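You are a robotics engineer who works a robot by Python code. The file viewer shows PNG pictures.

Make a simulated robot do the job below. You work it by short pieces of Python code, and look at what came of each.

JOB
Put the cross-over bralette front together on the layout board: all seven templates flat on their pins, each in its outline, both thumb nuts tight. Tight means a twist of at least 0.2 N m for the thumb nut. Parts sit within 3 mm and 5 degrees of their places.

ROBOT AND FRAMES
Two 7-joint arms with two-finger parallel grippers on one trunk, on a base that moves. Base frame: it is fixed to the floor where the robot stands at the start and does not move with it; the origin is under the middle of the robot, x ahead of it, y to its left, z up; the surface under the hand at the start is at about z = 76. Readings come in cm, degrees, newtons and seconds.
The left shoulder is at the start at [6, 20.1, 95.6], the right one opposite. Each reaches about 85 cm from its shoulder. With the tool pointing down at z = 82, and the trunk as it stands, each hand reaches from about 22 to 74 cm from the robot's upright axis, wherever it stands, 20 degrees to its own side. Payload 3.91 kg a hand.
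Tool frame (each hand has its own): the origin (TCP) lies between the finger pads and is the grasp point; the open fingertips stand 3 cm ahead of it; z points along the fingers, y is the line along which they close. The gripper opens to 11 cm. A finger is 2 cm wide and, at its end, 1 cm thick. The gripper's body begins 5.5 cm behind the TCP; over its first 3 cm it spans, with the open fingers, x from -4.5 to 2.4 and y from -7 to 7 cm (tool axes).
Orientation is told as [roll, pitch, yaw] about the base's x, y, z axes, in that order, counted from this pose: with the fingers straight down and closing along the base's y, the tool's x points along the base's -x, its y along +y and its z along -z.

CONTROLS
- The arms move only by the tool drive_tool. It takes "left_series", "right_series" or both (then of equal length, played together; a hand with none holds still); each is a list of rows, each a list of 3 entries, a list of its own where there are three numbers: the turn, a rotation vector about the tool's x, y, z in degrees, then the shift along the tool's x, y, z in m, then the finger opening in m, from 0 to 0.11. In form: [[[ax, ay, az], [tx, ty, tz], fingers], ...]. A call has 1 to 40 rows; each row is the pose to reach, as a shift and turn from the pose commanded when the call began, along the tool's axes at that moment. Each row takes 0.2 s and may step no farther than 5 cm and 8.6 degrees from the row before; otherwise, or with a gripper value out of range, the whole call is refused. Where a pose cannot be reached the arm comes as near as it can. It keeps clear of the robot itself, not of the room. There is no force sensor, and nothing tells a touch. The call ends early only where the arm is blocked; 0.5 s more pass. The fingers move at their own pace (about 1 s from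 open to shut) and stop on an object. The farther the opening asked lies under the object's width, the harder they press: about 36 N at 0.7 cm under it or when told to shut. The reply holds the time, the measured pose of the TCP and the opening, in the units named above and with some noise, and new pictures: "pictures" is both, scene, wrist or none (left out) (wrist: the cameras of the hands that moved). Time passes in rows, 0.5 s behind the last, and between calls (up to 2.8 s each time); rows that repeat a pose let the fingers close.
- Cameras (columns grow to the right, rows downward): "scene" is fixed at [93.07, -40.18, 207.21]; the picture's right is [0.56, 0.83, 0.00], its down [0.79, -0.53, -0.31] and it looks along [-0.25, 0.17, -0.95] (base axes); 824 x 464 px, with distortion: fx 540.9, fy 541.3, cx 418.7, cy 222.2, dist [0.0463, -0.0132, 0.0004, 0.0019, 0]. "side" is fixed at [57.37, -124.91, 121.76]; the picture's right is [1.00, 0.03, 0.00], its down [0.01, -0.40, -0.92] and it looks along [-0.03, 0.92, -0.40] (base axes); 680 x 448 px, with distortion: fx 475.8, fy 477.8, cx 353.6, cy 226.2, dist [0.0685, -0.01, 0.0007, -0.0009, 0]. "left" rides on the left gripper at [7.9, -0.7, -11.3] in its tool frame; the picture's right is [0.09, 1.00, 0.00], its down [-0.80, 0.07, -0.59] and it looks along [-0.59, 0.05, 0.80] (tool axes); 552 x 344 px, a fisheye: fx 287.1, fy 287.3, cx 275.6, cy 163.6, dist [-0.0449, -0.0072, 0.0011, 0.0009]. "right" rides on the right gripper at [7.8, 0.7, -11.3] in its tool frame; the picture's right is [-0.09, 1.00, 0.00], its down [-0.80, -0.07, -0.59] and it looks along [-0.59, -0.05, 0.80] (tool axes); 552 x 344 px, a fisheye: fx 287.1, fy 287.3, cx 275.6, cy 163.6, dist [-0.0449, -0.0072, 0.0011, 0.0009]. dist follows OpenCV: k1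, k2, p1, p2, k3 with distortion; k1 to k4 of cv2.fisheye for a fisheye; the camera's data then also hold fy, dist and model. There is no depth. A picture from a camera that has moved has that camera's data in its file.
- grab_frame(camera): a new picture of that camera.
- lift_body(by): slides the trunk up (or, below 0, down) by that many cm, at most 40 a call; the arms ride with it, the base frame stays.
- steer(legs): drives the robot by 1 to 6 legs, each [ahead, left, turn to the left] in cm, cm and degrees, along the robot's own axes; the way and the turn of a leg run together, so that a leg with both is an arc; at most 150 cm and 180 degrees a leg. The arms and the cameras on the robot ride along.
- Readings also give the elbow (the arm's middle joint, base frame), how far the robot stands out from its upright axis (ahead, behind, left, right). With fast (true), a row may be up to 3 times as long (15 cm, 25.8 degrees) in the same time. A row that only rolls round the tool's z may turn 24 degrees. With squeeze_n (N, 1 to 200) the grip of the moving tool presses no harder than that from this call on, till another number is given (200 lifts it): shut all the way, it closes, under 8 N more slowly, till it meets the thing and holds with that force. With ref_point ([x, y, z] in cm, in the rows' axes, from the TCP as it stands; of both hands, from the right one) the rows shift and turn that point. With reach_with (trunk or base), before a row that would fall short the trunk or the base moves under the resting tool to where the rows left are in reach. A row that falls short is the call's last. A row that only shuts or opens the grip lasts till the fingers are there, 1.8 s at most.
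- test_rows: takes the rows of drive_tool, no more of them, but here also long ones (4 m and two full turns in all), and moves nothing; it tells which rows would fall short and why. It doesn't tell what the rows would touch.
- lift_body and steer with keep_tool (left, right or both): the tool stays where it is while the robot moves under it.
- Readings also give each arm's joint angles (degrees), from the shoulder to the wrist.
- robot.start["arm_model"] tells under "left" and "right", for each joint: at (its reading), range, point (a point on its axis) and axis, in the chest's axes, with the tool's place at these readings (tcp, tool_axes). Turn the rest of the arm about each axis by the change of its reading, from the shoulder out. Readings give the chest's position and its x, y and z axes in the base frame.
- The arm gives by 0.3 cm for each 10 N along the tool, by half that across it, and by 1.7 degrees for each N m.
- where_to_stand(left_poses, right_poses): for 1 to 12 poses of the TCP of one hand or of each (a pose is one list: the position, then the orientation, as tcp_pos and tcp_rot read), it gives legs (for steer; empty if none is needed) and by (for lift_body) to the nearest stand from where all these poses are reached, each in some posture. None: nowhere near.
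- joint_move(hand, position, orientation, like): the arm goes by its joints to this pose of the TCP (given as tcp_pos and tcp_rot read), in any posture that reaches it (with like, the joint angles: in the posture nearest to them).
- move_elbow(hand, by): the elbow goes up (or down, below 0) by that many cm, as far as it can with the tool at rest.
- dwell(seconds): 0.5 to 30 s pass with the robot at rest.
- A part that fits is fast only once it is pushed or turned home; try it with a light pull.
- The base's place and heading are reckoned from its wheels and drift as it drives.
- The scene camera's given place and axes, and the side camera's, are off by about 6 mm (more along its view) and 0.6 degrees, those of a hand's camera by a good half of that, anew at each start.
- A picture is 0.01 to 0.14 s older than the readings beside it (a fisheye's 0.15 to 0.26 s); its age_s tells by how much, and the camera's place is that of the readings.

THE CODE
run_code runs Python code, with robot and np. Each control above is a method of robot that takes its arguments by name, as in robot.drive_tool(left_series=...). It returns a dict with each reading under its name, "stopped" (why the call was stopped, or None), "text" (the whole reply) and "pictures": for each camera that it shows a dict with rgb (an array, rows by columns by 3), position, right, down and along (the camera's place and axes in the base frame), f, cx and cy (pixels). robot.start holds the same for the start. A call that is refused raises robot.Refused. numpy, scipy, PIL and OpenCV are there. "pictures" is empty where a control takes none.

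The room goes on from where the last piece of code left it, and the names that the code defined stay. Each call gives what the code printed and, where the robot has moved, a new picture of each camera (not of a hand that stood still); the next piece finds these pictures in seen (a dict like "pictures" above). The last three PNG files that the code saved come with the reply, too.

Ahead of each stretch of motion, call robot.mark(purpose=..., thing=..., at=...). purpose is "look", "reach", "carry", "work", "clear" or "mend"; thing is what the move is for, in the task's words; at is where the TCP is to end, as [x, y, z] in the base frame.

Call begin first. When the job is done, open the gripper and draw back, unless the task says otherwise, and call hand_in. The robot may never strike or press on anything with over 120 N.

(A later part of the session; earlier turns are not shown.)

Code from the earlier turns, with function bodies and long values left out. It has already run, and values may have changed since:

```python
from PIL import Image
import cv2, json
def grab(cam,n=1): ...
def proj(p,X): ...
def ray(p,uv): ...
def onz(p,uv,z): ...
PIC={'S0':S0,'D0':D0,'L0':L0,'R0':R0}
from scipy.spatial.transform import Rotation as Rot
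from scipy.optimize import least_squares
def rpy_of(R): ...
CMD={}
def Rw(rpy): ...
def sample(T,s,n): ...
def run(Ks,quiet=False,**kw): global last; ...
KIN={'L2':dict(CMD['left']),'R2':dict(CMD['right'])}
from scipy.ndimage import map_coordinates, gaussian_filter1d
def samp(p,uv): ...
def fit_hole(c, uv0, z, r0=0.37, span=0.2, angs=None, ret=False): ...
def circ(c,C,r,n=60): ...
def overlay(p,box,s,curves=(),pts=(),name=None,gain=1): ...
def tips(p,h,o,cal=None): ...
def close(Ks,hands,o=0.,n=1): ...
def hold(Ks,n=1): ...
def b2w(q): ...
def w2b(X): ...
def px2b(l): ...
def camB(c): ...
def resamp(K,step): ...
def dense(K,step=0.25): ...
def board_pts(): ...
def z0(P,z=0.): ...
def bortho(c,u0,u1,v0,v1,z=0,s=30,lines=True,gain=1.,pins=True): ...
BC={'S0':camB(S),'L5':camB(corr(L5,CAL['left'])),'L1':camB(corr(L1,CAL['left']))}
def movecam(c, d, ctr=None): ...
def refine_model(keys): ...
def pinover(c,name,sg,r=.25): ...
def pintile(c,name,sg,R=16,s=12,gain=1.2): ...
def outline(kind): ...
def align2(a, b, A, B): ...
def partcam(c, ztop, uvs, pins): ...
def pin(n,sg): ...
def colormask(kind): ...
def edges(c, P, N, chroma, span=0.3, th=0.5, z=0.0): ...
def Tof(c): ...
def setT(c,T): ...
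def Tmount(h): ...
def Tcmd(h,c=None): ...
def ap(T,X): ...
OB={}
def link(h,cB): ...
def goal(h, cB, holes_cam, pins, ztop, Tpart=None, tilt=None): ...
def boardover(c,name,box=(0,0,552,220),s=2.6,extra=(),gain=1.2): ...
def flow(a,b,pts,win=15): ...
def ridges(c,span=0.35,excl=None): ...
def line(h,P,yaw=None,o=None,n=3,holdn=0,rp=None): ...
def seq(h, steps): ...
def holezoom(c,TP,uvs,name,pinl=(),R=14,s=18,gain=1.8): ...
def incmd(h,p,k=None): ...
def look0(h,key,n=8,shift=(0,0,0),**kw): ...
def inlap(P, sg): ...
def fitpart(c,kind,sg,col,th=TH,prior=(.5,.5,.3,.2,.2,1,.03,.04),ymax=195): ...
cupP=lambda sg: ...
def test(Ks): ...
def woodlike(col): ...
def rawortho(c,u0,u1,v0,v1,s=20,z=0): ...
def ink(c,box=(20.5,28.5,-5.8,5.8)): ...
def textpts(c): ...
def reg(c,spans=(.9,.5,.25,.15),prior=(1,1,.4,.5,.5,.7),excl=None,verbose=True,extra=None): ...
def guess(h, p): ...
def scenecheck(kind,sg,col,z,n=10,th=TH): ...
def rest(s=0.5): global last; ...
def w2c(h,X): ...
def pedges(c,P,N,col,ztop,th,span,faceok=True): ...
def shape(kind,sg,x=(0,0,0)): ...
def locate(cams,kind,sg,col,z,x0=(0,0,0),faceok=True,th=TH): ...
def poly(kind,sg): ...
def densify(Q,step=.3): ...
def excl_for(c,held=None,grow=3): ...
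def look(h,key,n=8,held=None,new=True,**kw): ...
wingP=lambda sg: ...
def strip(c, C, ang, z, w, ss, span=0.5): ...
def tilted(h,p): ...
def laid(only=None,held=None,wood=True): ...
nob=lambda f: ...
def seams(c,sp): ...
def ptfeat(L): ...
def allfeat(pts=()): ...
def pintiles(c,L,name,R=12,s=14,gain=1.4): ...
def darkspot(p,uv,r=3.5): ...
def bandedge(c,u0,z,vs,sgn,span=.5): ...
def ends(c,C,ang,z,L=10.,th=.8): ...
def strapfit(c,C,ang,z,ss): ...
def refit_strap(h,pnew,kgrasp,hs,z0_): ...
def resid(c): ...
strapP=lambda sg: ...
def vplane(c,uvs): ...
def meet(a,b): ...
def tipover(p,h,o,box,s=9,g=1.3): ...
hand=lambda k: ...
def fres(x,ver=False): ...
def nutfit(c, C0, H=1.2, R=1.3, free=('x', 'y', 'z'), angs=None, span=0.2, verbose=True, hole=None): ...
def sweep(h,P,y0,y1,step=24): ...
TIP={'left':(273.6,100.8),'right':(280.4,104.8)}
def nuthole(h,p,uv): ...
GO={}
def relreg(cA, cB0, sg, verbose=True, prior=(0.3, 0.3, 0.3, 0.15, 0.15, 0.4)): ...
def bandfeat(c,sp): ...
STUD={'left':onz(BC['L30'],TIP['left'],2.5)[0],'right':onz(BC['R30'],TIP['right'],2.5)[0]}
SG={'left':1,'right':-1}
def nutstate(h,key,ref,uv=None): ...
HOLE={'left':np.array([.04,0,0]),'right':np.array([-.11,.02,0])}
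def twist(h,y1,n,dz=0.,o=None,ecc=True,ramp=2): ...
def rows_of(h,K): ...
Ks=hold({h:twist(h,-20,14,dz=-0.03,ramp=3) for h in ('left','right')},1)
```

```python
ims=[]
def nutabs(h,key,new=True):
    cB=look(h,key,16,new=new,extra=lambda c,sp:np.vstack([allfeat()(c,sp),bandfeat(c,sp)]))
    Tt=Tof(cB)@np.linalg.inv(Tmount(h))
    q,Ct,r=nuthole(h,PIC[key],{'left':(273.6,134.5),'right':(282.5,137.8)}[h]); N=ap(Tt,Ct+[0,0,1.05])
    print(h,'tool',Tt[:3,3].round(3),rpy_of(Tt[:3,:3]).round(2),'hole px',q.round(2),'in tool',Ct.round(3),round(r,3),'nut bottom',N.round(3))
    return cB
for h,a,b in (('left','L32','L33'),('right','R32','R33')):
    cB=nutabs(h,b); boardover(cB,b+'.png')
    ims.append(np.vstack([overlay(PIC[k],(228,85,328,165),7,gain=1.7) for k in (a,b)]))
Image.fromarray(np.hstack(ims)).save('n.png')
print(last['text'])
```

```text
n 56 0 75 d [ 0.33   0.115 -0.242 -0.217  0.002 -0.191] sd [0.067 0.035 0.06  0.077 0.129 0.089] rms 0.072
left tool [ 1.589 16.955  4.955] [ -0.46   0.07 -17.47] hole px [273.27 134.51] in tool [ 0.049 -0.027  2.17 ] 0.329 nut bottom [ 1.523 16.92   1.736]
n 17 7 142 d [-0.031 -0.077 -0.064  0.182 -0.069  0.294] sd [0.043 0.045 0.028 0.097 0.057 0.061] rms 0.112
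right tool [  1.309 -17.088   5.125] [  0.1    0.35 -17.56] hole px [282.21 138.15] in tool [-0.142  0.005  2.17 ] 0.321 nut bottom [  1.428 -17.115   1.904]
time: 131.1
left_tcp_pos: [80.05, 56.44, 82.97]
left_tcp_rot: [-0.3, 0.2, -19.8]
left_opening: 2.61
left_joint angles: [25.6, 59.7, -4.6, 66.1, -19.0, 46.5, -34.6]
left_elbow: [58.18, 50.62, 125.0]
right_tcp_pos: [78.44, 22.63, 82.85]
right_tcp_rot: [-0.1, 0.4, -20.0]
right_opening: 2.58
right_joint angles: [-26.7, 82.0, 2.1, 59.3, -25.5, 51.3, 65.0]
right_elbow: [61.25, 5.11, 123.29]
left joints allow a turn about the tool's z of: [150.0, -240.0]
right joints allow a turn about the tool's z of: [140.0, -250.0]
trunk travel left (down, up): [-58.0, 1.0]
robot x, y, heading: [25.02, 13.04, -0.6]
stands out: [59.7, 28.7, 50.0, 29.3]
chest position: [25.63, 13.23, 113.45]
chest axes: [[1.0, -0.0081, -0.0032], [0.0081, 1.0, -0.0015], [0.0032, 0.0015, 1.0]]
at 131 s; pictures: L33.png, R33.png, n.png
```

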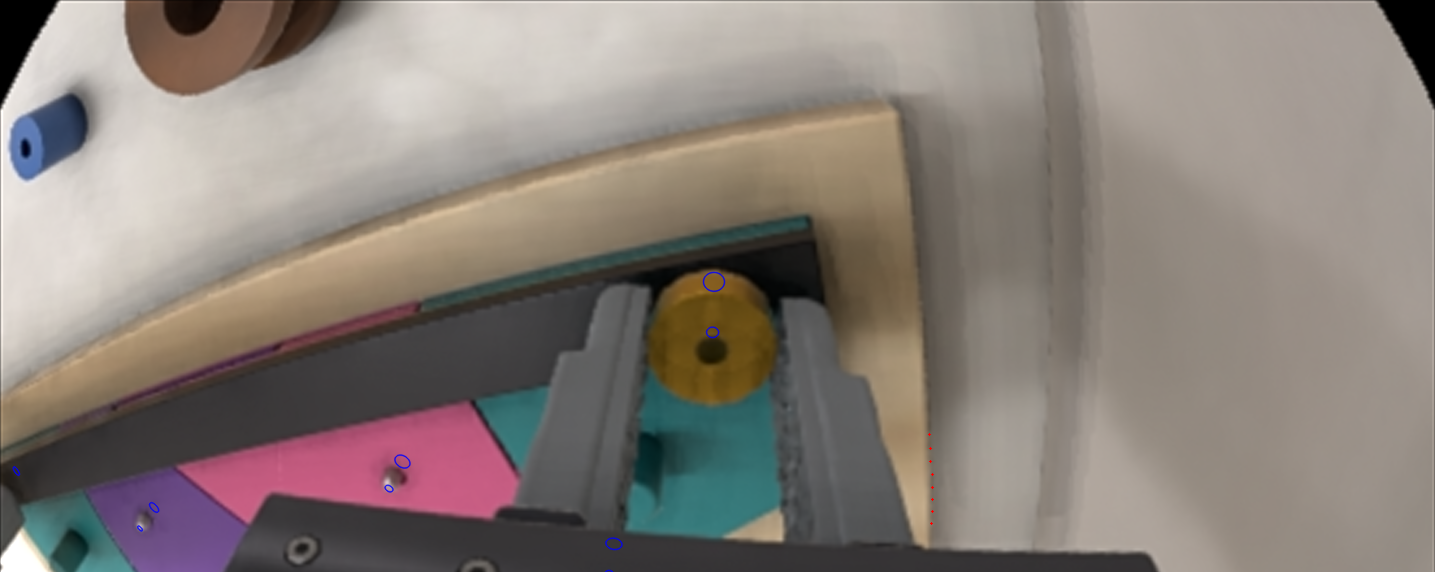

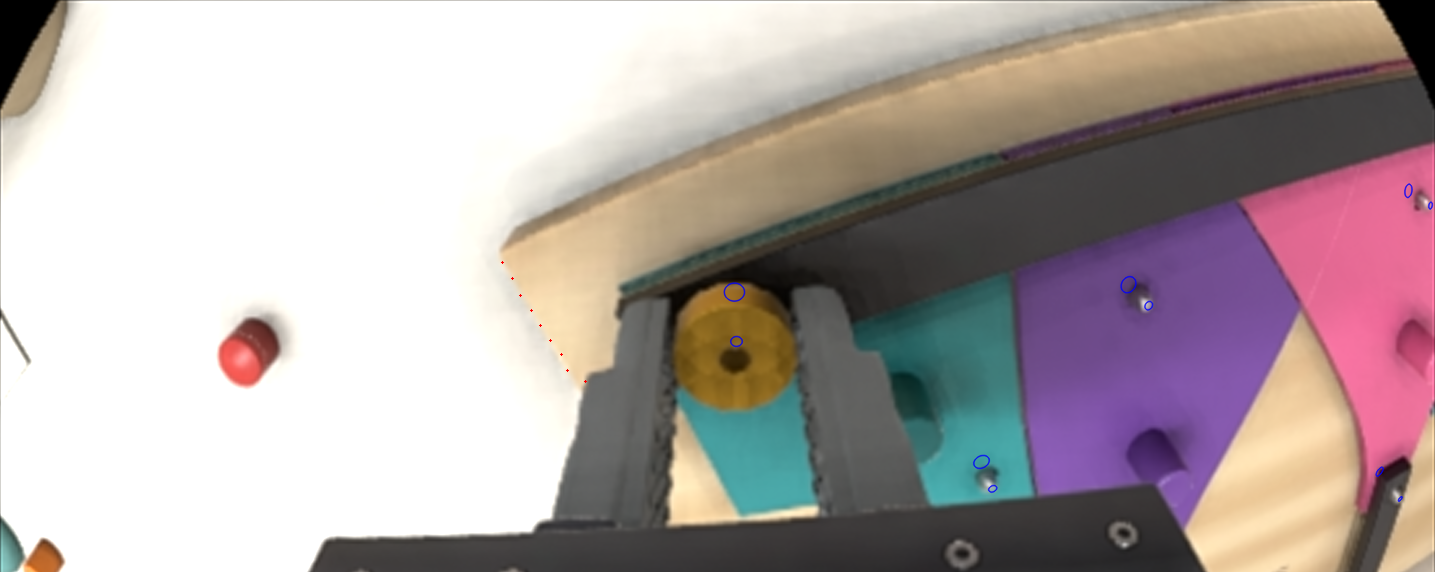

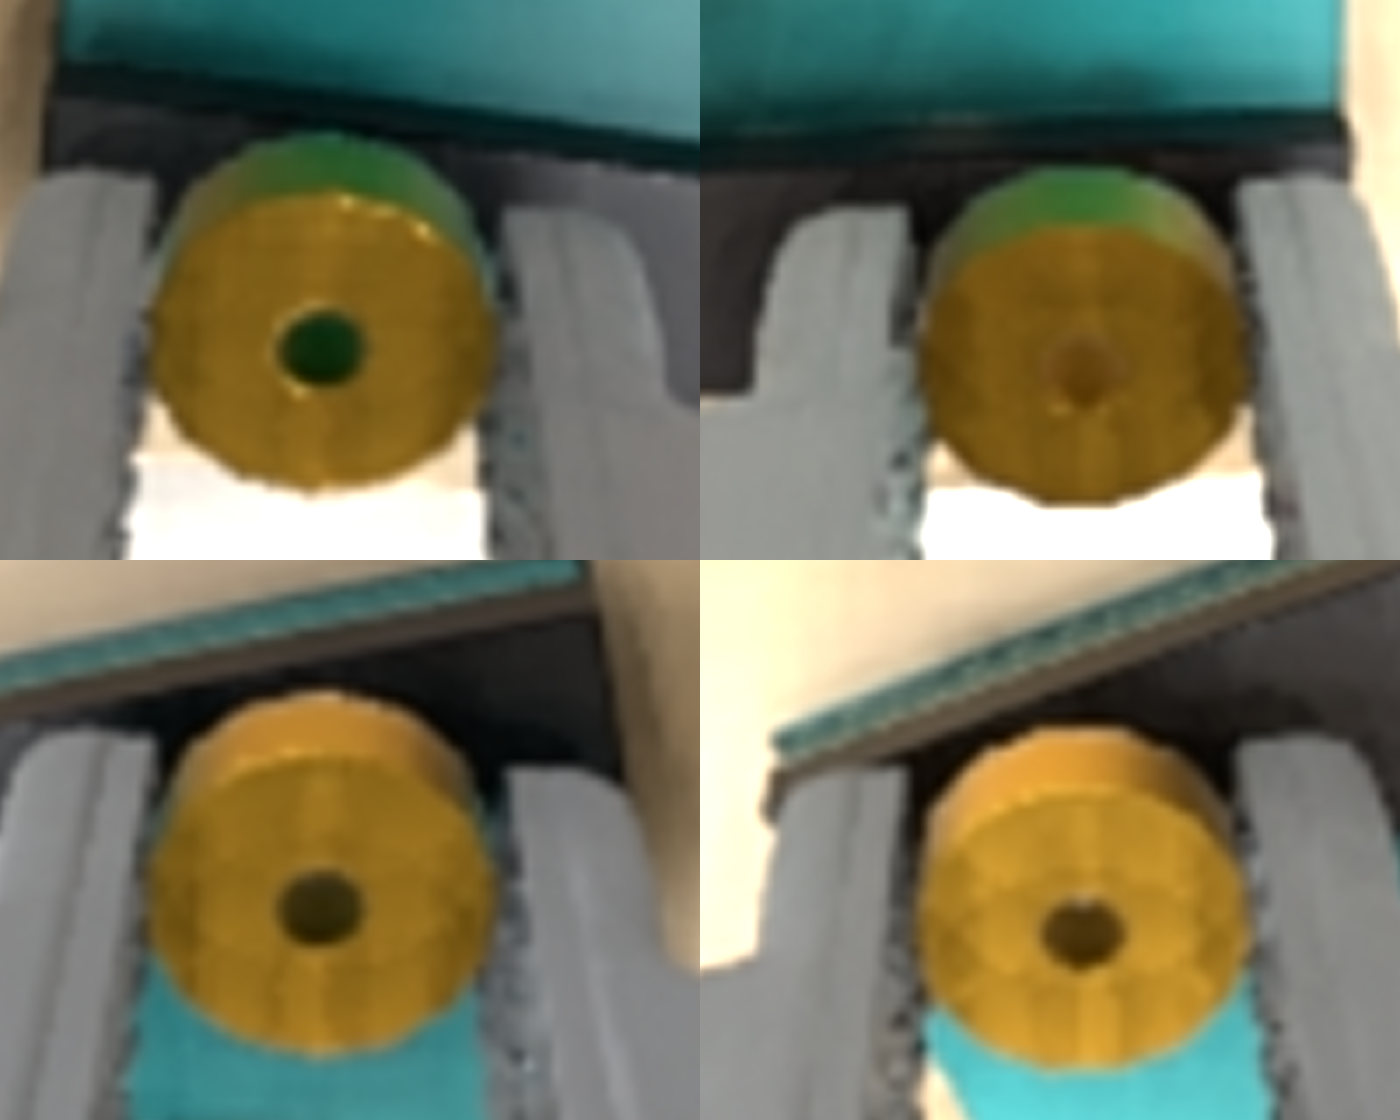

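```python
Ks={}
for h in ('left','right'):
    c=CMD[h]; N=c['P']+Rw(c['rpy'])@HOLE[h]
    K=twist(h,180,11,o=3.5,ecc=False,ramp=2); s=(K[:,5]+20)/200
    K[:,:3]=c['P']+(N-c['P']+[0,0,-0.1])*s[:,None]
    Ks[h]=np.vstack([np.r_[c['P'],c['rpy'],3.5],K])
Ks=hold(Ks,1); print(np.diff(Ks['left'][:,5]).round(1))
if test(Ks):
    robot.mark(purpose='work',thing='screw on the two thumb nuts (wind back for the next stroke)',at=[float(x) for x in Ks['left'][-1,:3]])
    run(Ks,squeeze_n=20)
    for h,b in (('left','L34'),('right','R34')): PIC[b]=grab(h,16); KIN[b]=dict(CMD[h])
    Image.fromarray(np.hstack([np.vstack([overlay(PIC[k],(228,85,328,165),7,gain=1.7) for k in ks]) for ks in (('L32','L34'),('R32','R34'))])).save('n.png')
```

```text
[ 4.  18.2 22.2 22.2 22.2 22.2 22.2 22.2 22.2 18.2  4.   0. ]
test: every row is in reach
rows 13 stopped None t 134.6 chest [25.55, 13.11, 113.63]
left cmd [79.96 57.06 83.02] [  0.   0. 180.] | cam [80.   56.46 82.99] [   0.13   -0.46 -179.56] | read [80.01, 56.5, 82.87] [0.1, -0.2, -179.5] open 3.51 
   q [6.1, 68.5, -46.2, 65.6, 32.2, 49.3, 136.9] elbow [62.65, 40.02, 124.04]
right cmd [78.38 23.08 83.07] [  0.   0. 180.] | cam [78.51 22.28 82.86] [   0.08   -0.43 -179.8 ] | read [78.65, 22.44, 82.88] [0.2, -0.5, -180.0] open 3.49 
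   q [-12.5, 86.7, 31.8, 58.5, -60.8, 62.9, -121.3] elbow [63.96, -1.0, 118.08]
at 135 s; pictures: scene, right, left, side, n.png
```

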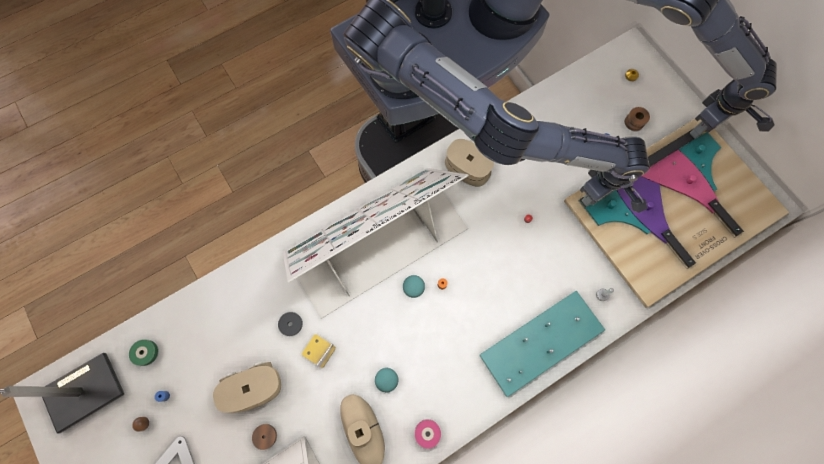

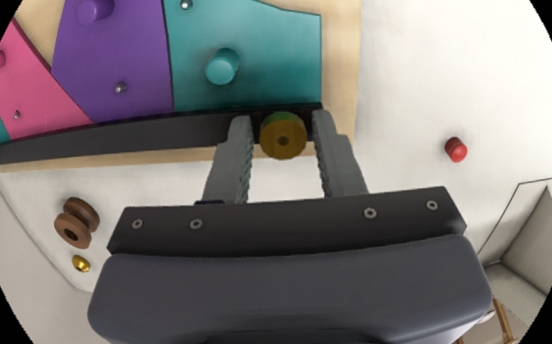

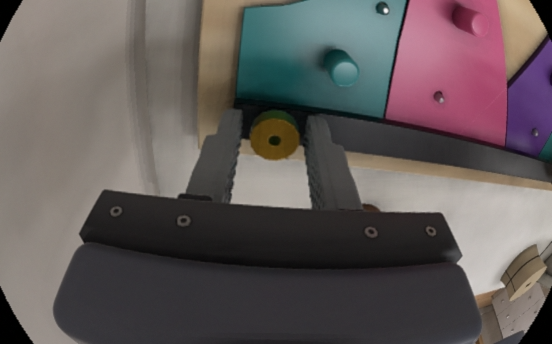

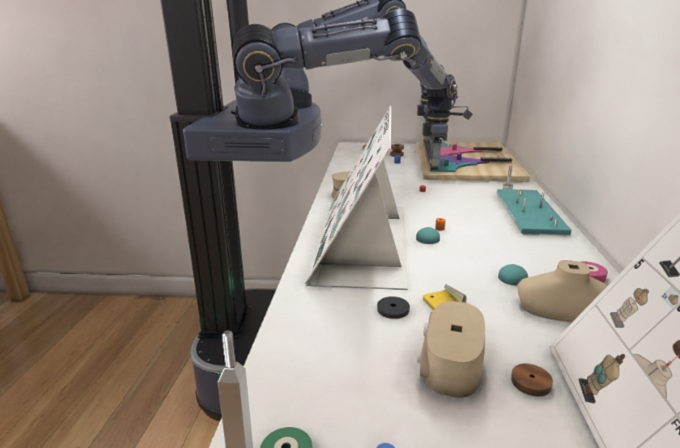

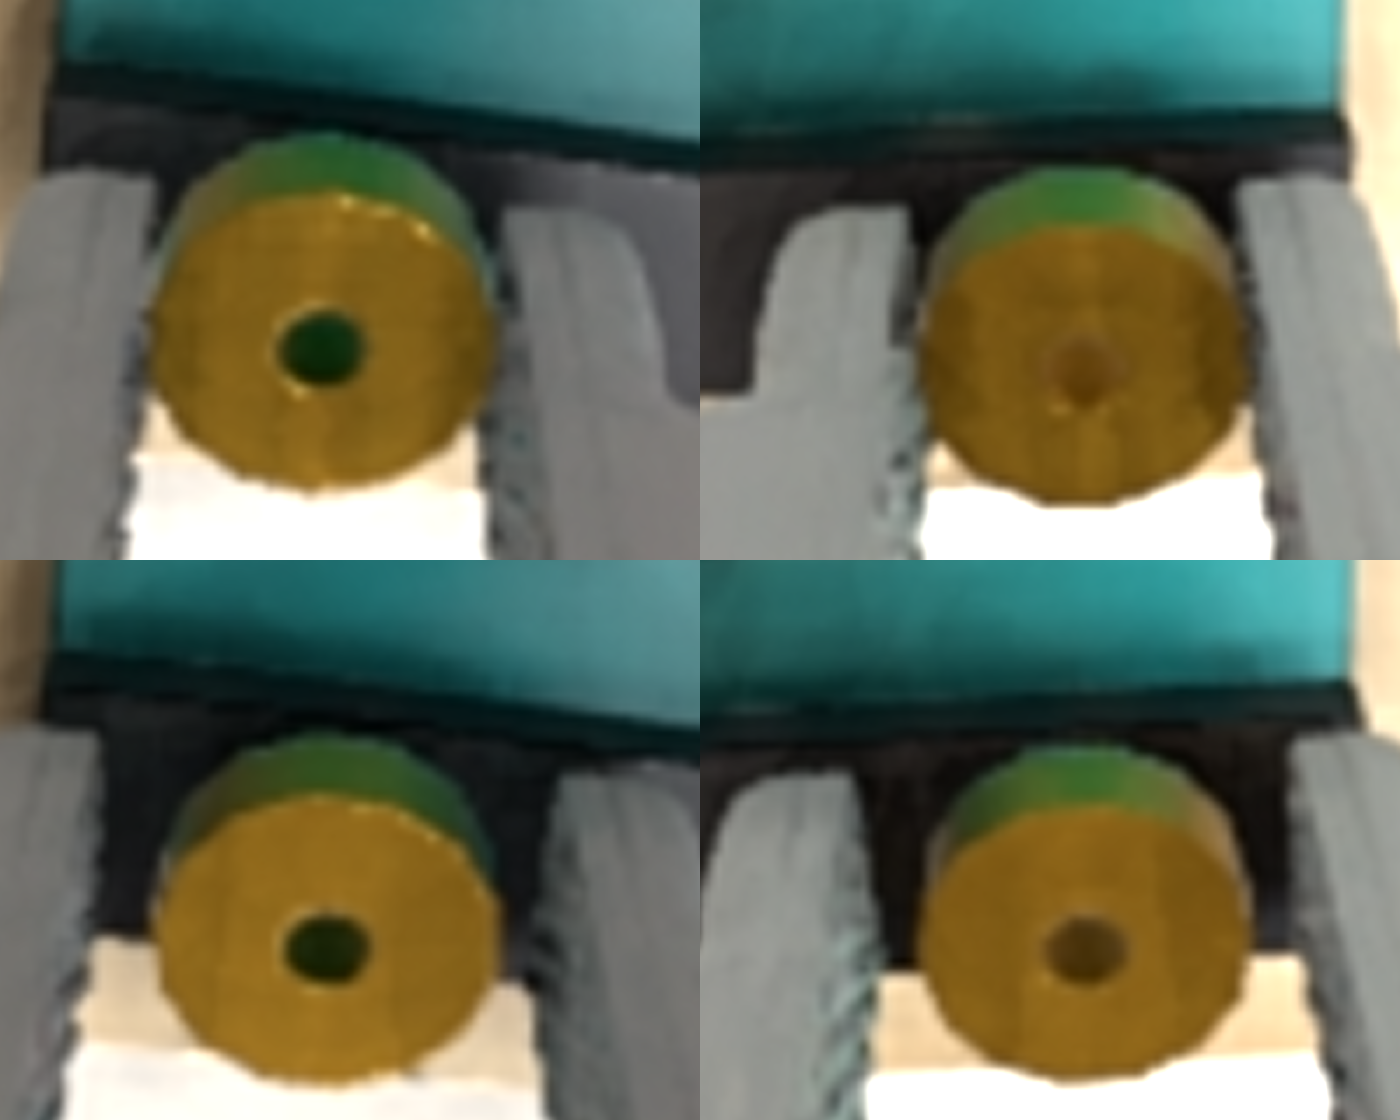

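```python
def freenut(h,key,ref,uv,z0_=3.0):
    p=PIC[key]; g=setT(p,Tof(BC[ref])@np.linalg.inv(Tcmd(h,KIN[ref])@Tmount(h))@Tcmd(h,KIN[key])@Tmount(h))
    c=relreg(BC[ref],g,SG[h]); BC[key]=c; Tt=Tof(c)@np.linalg.inv(Tmount(h))
    q,C,r,sd=fit_hole(c,uv,z0_,r0=.32,span=.16)
    w=ray(c,q)[0]; o=c['position']; t=((STUD[h]-o)[:2]@w[:2])/(w[:2]@w[:2]); X=o+t*w
    Xt=ap(np.linalg.inv(Tt),X)
    print(h,'tool',Tt[:3,3].round(3),rpy_of(Tt[:3,:3]).round(2),'hole px',q.round(2),'r',round(r,3),'nut top',X.round(3),'in tool',Xt.round(3))
    return X,Xt,Tt
freenut('left','L32','L31',(273.6,134.5),3.45); freenut('right','R32','R31',(282.5,137.8),3.5)
a=freenut('left','L34','L31',(274.3,140)); b=freenut('right','R34','R31',(282.6,140.2))
def topfit(c,C0,R=1.32,verbose=True):
    # top face rim by the colour edge (yellow vs not), fits x,y,R at given z
    x=np.r_[C0[:2],R]; z=C0[2]; A=np.radians(np.arange(0,360,5.)); d=np.stack([np.cos(A),np.sin(A),0*A],-1)
    for it in range(3):
        rr=np.linspace(x[2]-.2,x[2]+.2,41); col=samp(c,proj(c,np.r_[x[:2],z]+d[:,None]*rr[None,:,None])); pts=[]
        for i in range(len(A)):
            a_,b_=col[i,:5].mean(0),col[i,-5:].mean(0); dd=b_-a_; L=np.linalg.norm(dd)
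            if L<20: continue
            f=(col[i]-a_)@dd/L**2; dg=np.maximum(np.gradient(gaussian_filter1d(f,1)),0); k=np.argmax(dg)
            if k<7 or k>33: continue
            w=np.maximum(dg[k-7:k+8]-.4*dg[k],0); pts.append(x[:2]+d[i,:2]*(w@rr[k-7:k+8])/w.sum())
        pts=np.array(pts); s=least_squares(lambda v:np.hypot(*(pts-v[:2]).T)-v[2],x,loss='cauchy',f_scale=.02); x=s.x
    if verbose: print('  top rim',x.round(3),'z',z,len(pts),(1.48*np.median(np.abs(s.fun))).round(3))
    return x
for k,uv,z in (('L31',(273.6,134.5),3.95),('L32',(273.6,134.5),3.45),('L34',(274.3,140),3.25),('R31',(282.5,137.8),3.93),('R32',(282.5,137.8),3.5),('R34',(282.6,140.2),3.15)):
    print(k,end=''); topfit(BC[k],onz(BC[k],uv,z)[0])
```

```text
relreg n 140 d [ 0.05  -0.025  0.302  0.102  0.022 -0.008] rms 0.023
left tool [ 1.211 16.993  5.623] [  -0.1    -0.52 -177.3 ] hole px [273.62 134.58] r 0.322 nut top [ 1.191 17.     3.377] in tool [ 0.001 -0.005  2.246]
relreg n 189 d [ 0.062 -0.061  0.396 -0.029  0.046  0.019] rms 0.02
right tool [  1.474 -17.038   5.695] [  -0.36   -0.62 -177.92] hole px [283.36 137.93] r 0.296 nut top [  1.296 -17.1     3.488] in tool [-0.156  0.07   2.209]
relreg n 127 d [ 0.064 -0.031 -0.062  0.064 -0.013 -0.332] rms 0.014
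left tool [ 1.264 17.026  5.125] [  -0.06   -0.49 -177.62] hole px [274.37 140.28] r 0.318 nut top [ 1.193 16.982  3.368] in tool [-0.058  0.044  1.757]
relreg n 172 d [ 0.109 -0.04   0.018 -0.132  0.066 -0.355] rms 0.017
right tool [  1.407 -17.007   5.191] [  -0.26   -0.64 -178.29] hole px [282.73 140.54] r 0.316 nut top [  1.297 -17.034   3.363] in tool [-0.09   0.032  1.829]
L31  top rim [ 1.199 17.075  1.357] z 3.9499999999999993 69 0.019
L32  top rim [ 1.245 17.017  1.357] z 3.4499999999999993 69 0.021
L34  top rim [ 1.142 16.984  1.32 ] z 3.25 71 0.019
R31  top rim [  1.239 -16.908   1.343] z 3.9299999999999997 65 0.017
R32  top rim [  1.323 -17.033   1.348] z 3.5 65 0.017
R34  top rim [  1.178 -17.022   1.332] z 3.1500000000000004 70 0.016
at 135 s; pictures: none, as the robot has not moved
```

```python
HP={'L31':(273.63,134.59),'L32':(273.61,134.58),'L33':(273.27,134.51),'L34':(274.37,140.28),'R31':(282.56,137.81),'R32':(282.6,137.85),'R33':(282.21,138.15),'R34':(282.73,140.54)}
def orth(c,u0,u1,v0,v1,z,s,gain=1.):
    U=u1-(np.arange(int((u1-u0)*s))+.5)/s; V=v1-(np.arange(int((v1-v0)*s))+.5)/s
    X=np.stack(np.broadcast_arrays(U[:,None],V[None,:],z),-1); uv=proj(c,X).astype(np.float32)
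    im=cv2.remap(c.get('f32',c['rgb'].astype(np.float32)),uv[...,0],uv[...,1],cv2.INTER_CUBIC)
    return np.clip(255*(np.clip(im,0,255)/255)**(1/gain),0,255).astype(np.uint8)
T=[]
for ks,sg in ((('L33','L34'),1),(('R33','R34'),-1)):
    row=[]
    for k in ks:
        c=BC[k]; v0,v1=(9,21) if sg>0 else (-21,-9); s=60; a=orth(c,-1.5,4.5,v0,v1,1.4,s,1.7).copy()
        for u in (0,2.45): 
            y=int((4.5-u)*s)
            for x in range(0,a.shape[1],12): cv2.line(a,(x,y),(x+3,y),(255,255,0),1)
        cv2.drawMarker(a,(int((v1-17*sg)*s),int((4.5-1.25)*s)),(255,0,0),cv2.MARKER_CROSS,9,1); cv2.putText(a,k,(3,14),0,.5,(255,0,0),1)
        row.append(a); print(k,onz(c,HP[k],1.4)[0].round(3),c['position'].round(2))
    T.append(np.hstack(row))
Image.fromarray(np.vstack(T)).save('n.png')
```

```text
L33 [ 2.318 16.736  1.4  ] [-6.12 18.78 16.18]
L34 [-0.035 16.825  1.4  ] [ 9.25 18.01 16.27]
R33 [  2.31  -17.441   1.4  ] [ -6.36 -14.25  16.77]
R34 [  0.047 -17.005   1.4  ] [  9.78 -17.23  16.69]
at 135 s; pictures: n.png
```

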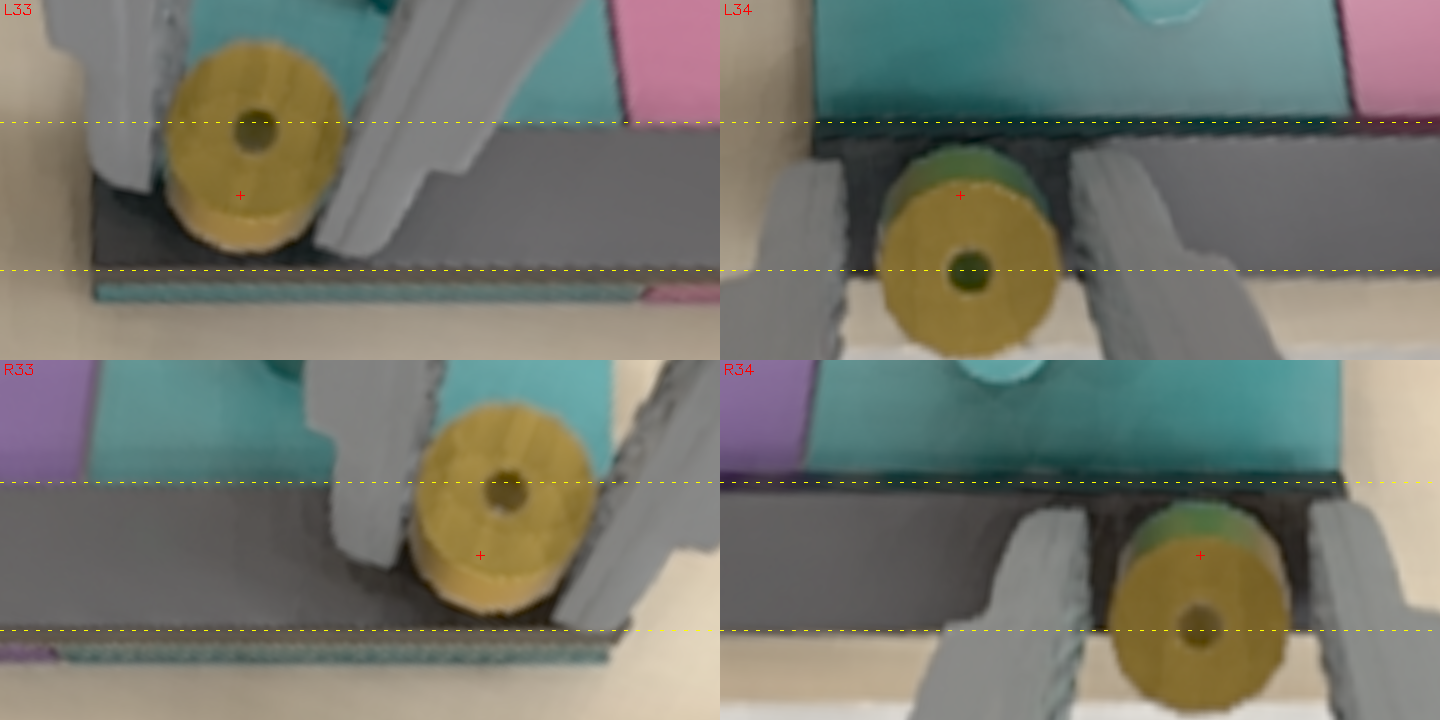

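```python
T=[]
for ks,sg in ((('L30','L31','L32'),1),(('R30','R31','R32'),-1)):
    row=[]
    for k in ks:
        c=BC[k]; v0,v1=(12,20.5) if sg>0 else (-20.5,-12); s=60; a=orth(c,-3,3.5,v0,v1,1.4,s,1.7).copy()
        for u in (0,2.45): 
            y=int((3.5-u)*s)
            for x in range(0,a.shape[1],12): cv2.line(a,(x,y),(x+3,y),(255,255,0),1)
        cv2.drawMarker(a,(int((v1-17*sg)*s),int((3.5-1.25)*s)),(255,0,0),cv2.MARKER_CROSS,9,1); cv2.putText(a,k,(3,14),0,.5,(255,0,0),1)
        row.append(a)
        if k in HP: print(k,onz(c,HP[k],1.4)[0].round(3),c['position'].round(2))
    T.append(np.hstack(row))
Image.fromarray(np.vstack(T)).save('n.png')
```

```text
L31 [-0.337 16.862  1.4  ] [ 9.14 18.09 17.26]
L32 [ 0.01  16.851  1.4  ] [ 9.19 18.01 16.77]
R31 [ -0.346 -16.894   1.4  ] [  9.73 -17.1   17.6 ]
R32 [  0.002 -17.032   1.4  ] [  9.85 -17.22  17.2 ]
at 135 s; pictures: n.png
```

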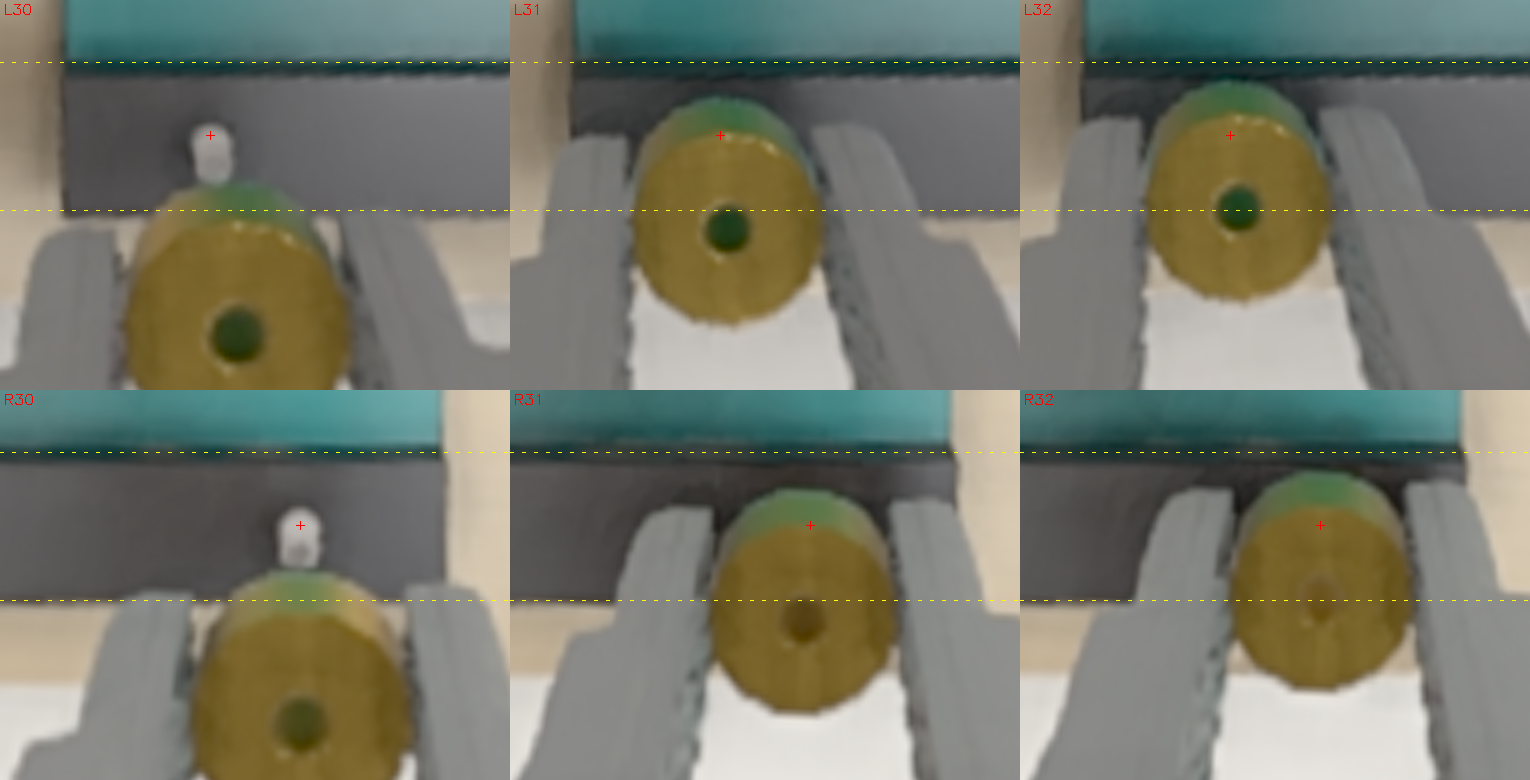

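```python
def stroke(adj,press=0.25,adv=0.1,y1=-25,n=12,hands=('left','right')):
    Ks={}; keep={h:dict(CMD[h]) for h in hands}
    for h in hands:
        c=CMD[h]; P=c['P']+adj[h]; K=[np.r_[P,c['rpy'],c['o']],np.r_[P,c['rpy'],0]]
        CMD[h]=dict(P=P,rpy=c['rpy'],o=0.); T=twist(h,y1,n,dz=-adv,ecc=False,ramp=2); T[:,2]-=press*np.minimum(1,(np.arange(n)+1)/2)
        Ks[h]=np.vstack(K+[T]); CMD[h]=keep[h]
    return Ks
adj={'left':Rw([0,0,180])@np.array([-.058,.044,-.3]),'right':Rw([0,0,180])@np.array([-.09,.03,-.25])}
Ks=hold(stroke(adj),1); print(Ks['left'].round(2))
if test(Ks):
    robot.mark(purpose='work',thing='screw on the two thumb nuts',at=[float(x) for x in Ks['left'][-1,:3]])
    run(Ks,squeeze_n=20)
    for h,b in (('left','L35'),('right','R35')): PIC[b]=grab(h,16); KIN[b]=dict(CMD[h])
    Image.fromarray(np.hstack([np.vstack([overlay(PIC[k],(208,75,348,165),5.5,gain=1.5) for k in ks]) for ks in (('L33','L35'),('R33','R35'))])).save('n.png')
```

```text
[[ 79.91  57.01  83.32   0.     0.   180.     3.5 ]
 [ 79.91  57.01  83.32   0.     0.   180.     0.  ]
 [ 79.91  57.01  83.2    0.     0.   176.28   0.  ]
 [ 79.91  57.01  83.06   0.     0.   159.5    0.  ]
 [ 79.91  57.01  83.05   0.     0.   139.     0.  ]
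 [ 79.91  57.01  83.04   0.     0.   118.5    0.  ]
 [ 79.91  57.01  83.03   0.     0.    98.     0.  ]
 [ 79.91  57.01  83.02   0.     0.    77.5    0.  ]
 [ 79.91  57.01  83.01   0.     0.    57.     0.  ]
 [ 79.91  57.01  83.     0.     0.    36.5    0.  ]
 [ 79.91  57.01  82.99   0.     0.    16.     0.  ]
 [ 79.91  57.01  82.98   0.     0.    -4.5    0.  ]
 [ 79.91  57.01  82.98   0.     0.   -21.28   0.  ]
 [ 79.91  57.01  82.97   0.     0.   -25.     0.  ]
 [ 79.91  57.01  82.97   0.     0.   -25.     0.  ]]
test: every row is in reach
rows 15 stopped None t 138.4 chest [25.47, 13.05, 113.56]
left cmd [79.91 57.01 82.97] [  0.   0. -25.] | cam [79.87 56.35 83.23] [ -0.33   0.53 -24.62] | read [79.81, 56.58, 83.26] [-0.3, 0.6, -24.6] open 2.52 
   q [26.1, 59.8, -3.7, 65.7, -20.3, 47.4, -38.8] elbow [57.64, 50.75, 125.15]
right cmd [78.29 23.05 82.97] [  0.   0. -25.] | cam [78.4  22.29 83.04] [ -0.11   0.6  -25.14] | read [78.41, 22.47, 82.96] [-0.2, 0.7, -25.1] open 2.52 
   q [-26.8, 82.3, 1.6, 58.5, -24.3, 51.7, 69.3] elbow [61.16, 5.1, 122.93]
at 138 s; pictures: scene, right, left, side, n.png
```

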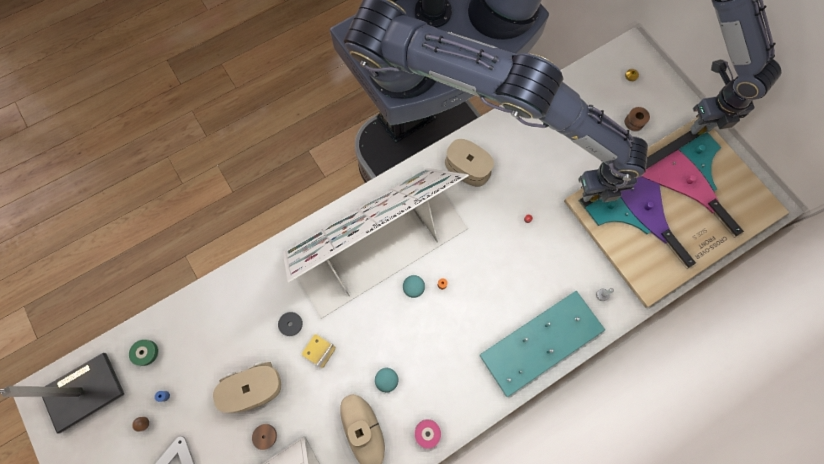

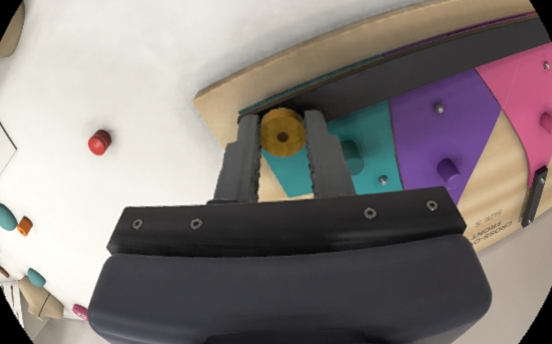

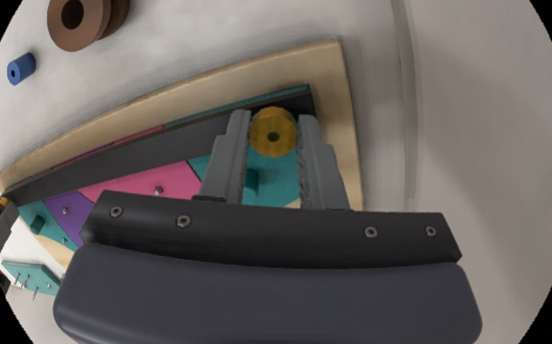

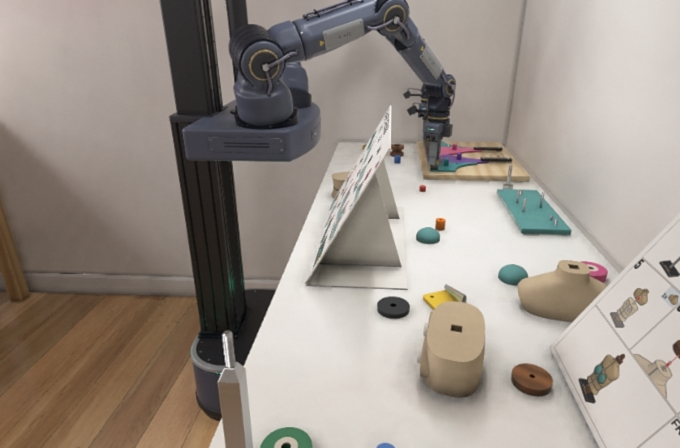

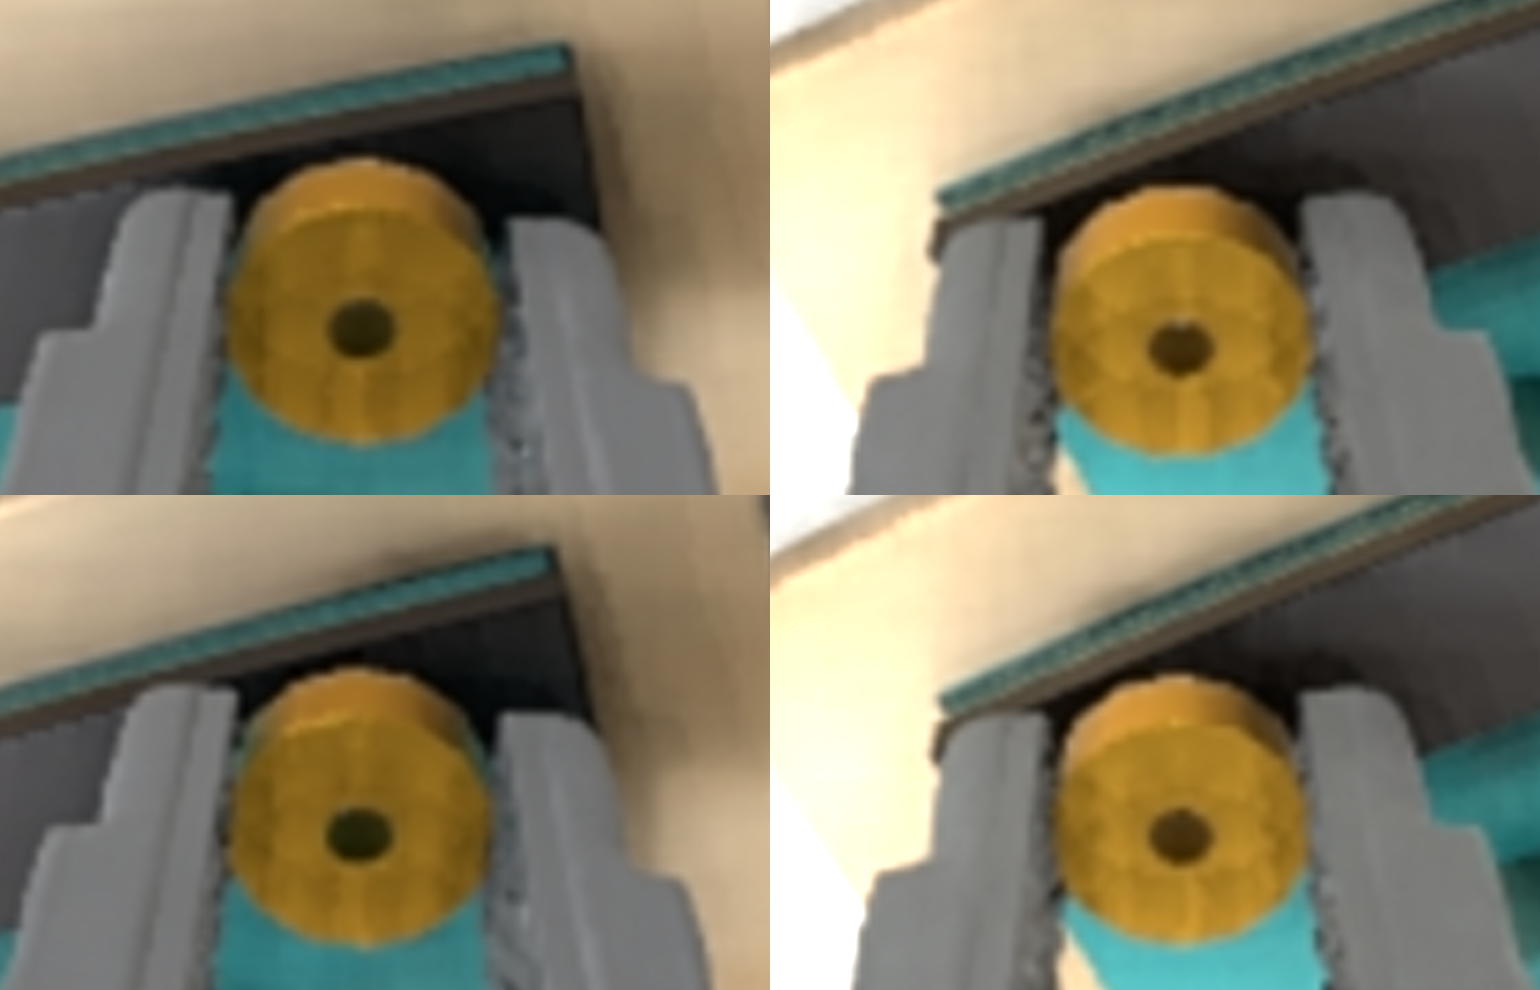

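```python
def windback(dz=0.,y=180,n=11,o=3.4,hands=('left','right'),dxy=None):
    Ks={}
    for h in hands:
        c=CMD[h]; K=twist(h,y,n,o=o,ecc=False,ramp=2); s=(K[:,5]-c['rpy'][2])/(y-c['rpy'][2]); d=dz[h] if isinstance(dz,dict) else dz
        K[:,2]+=d*np.minimum(1,s*4)
        if dxy: K[:,:2]+=np.array(dxy[h])*s[:,None]
        Ks[h]=np.vstack([np.r_[c['P'],c['rpy'],o],K])
    return Ks
Ks=hold(windback(dz={'left':0.2,'right':0.15}),1)
if test(Ks):
    robot.mark(purpose='work',thing='screw on the two thumb nuts (wind back for the next stroke)',at=[float(x) for x in Ks['left'][-1,:3]])
    run(Ks,squeeze_n=20)
    for h,b in (('left','L36'),('right','R36')): PIC[b]=grab(h,16); KIN[b]=dict(CMD[h])
    a=freenut('left','L36','L34',(274.3,138),3.3); b=freenut('right','R36','R34',(282.6,139),3.3)
    Image.fromarray(np.hstack([np.vstack([overlay(PIC[k],(228,85,328,165),7,gain=1.7) for k in ks]) for ks in (('L34','L36'),('R34','R36'))])).save('n.png')
```

```text
test: every row is in reach
rows 13 stopped None t 141.7 chest [25.65, 13.19, 113.39]
left cmd [79.91 57.01 83.17] [  0.   0. 180.] | cam [80.07 56.52 83.2 ] [   0.32   -0.56 -179.59] | read [79.92, 56.44, 83.11] [0.3, -0.3, -179.5] open 3.43 
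   q [5.8, 67.9, -46.4, 66.2, 32.3, 49.6, 136.7] elbow [62.42, 40.11, 124.17]
right cmd [78.29 23.05 83.12] [  0.   0. 180.] | cam [78.35 22.27 83.03] [   0.1    -0.5  -179.91] | read [78.54, 22.47, 82.92] [0.0, -0.4, -180.0] open 3.39 
   q [-12.6, 86.2, 31.5, 59.0, -60.3, 62.7, -121.1] elbow [64.15, -1.1, 117.85]
relreg n 134 d [-0.02   0.001  0.047 -0.041 -0.004  0.239] rms 0.017
left tool [ 1.194 16.94   5.322] [  -0.02   -0.48 -177.39] hole px [273.  136.8] r 0.314 nut top [ 1.194 16.979  3.345] in tool [ 0.018 -0.038  1.977]
relreg n 178 d [-0.064 -0.058  0.042  0.068 -0.122  0.047] rms 0.021
right tool [  1.279 -17.091   5.266] [  -0.32   -0.52 -178.24] hole px [281.09 137.72] r 0.296 nut top [  1.297 -17.032   3.335] in tool [ 0.037 -0.047  1.931]
at 142 s; pictures: scene, right, left, side, n.png
```

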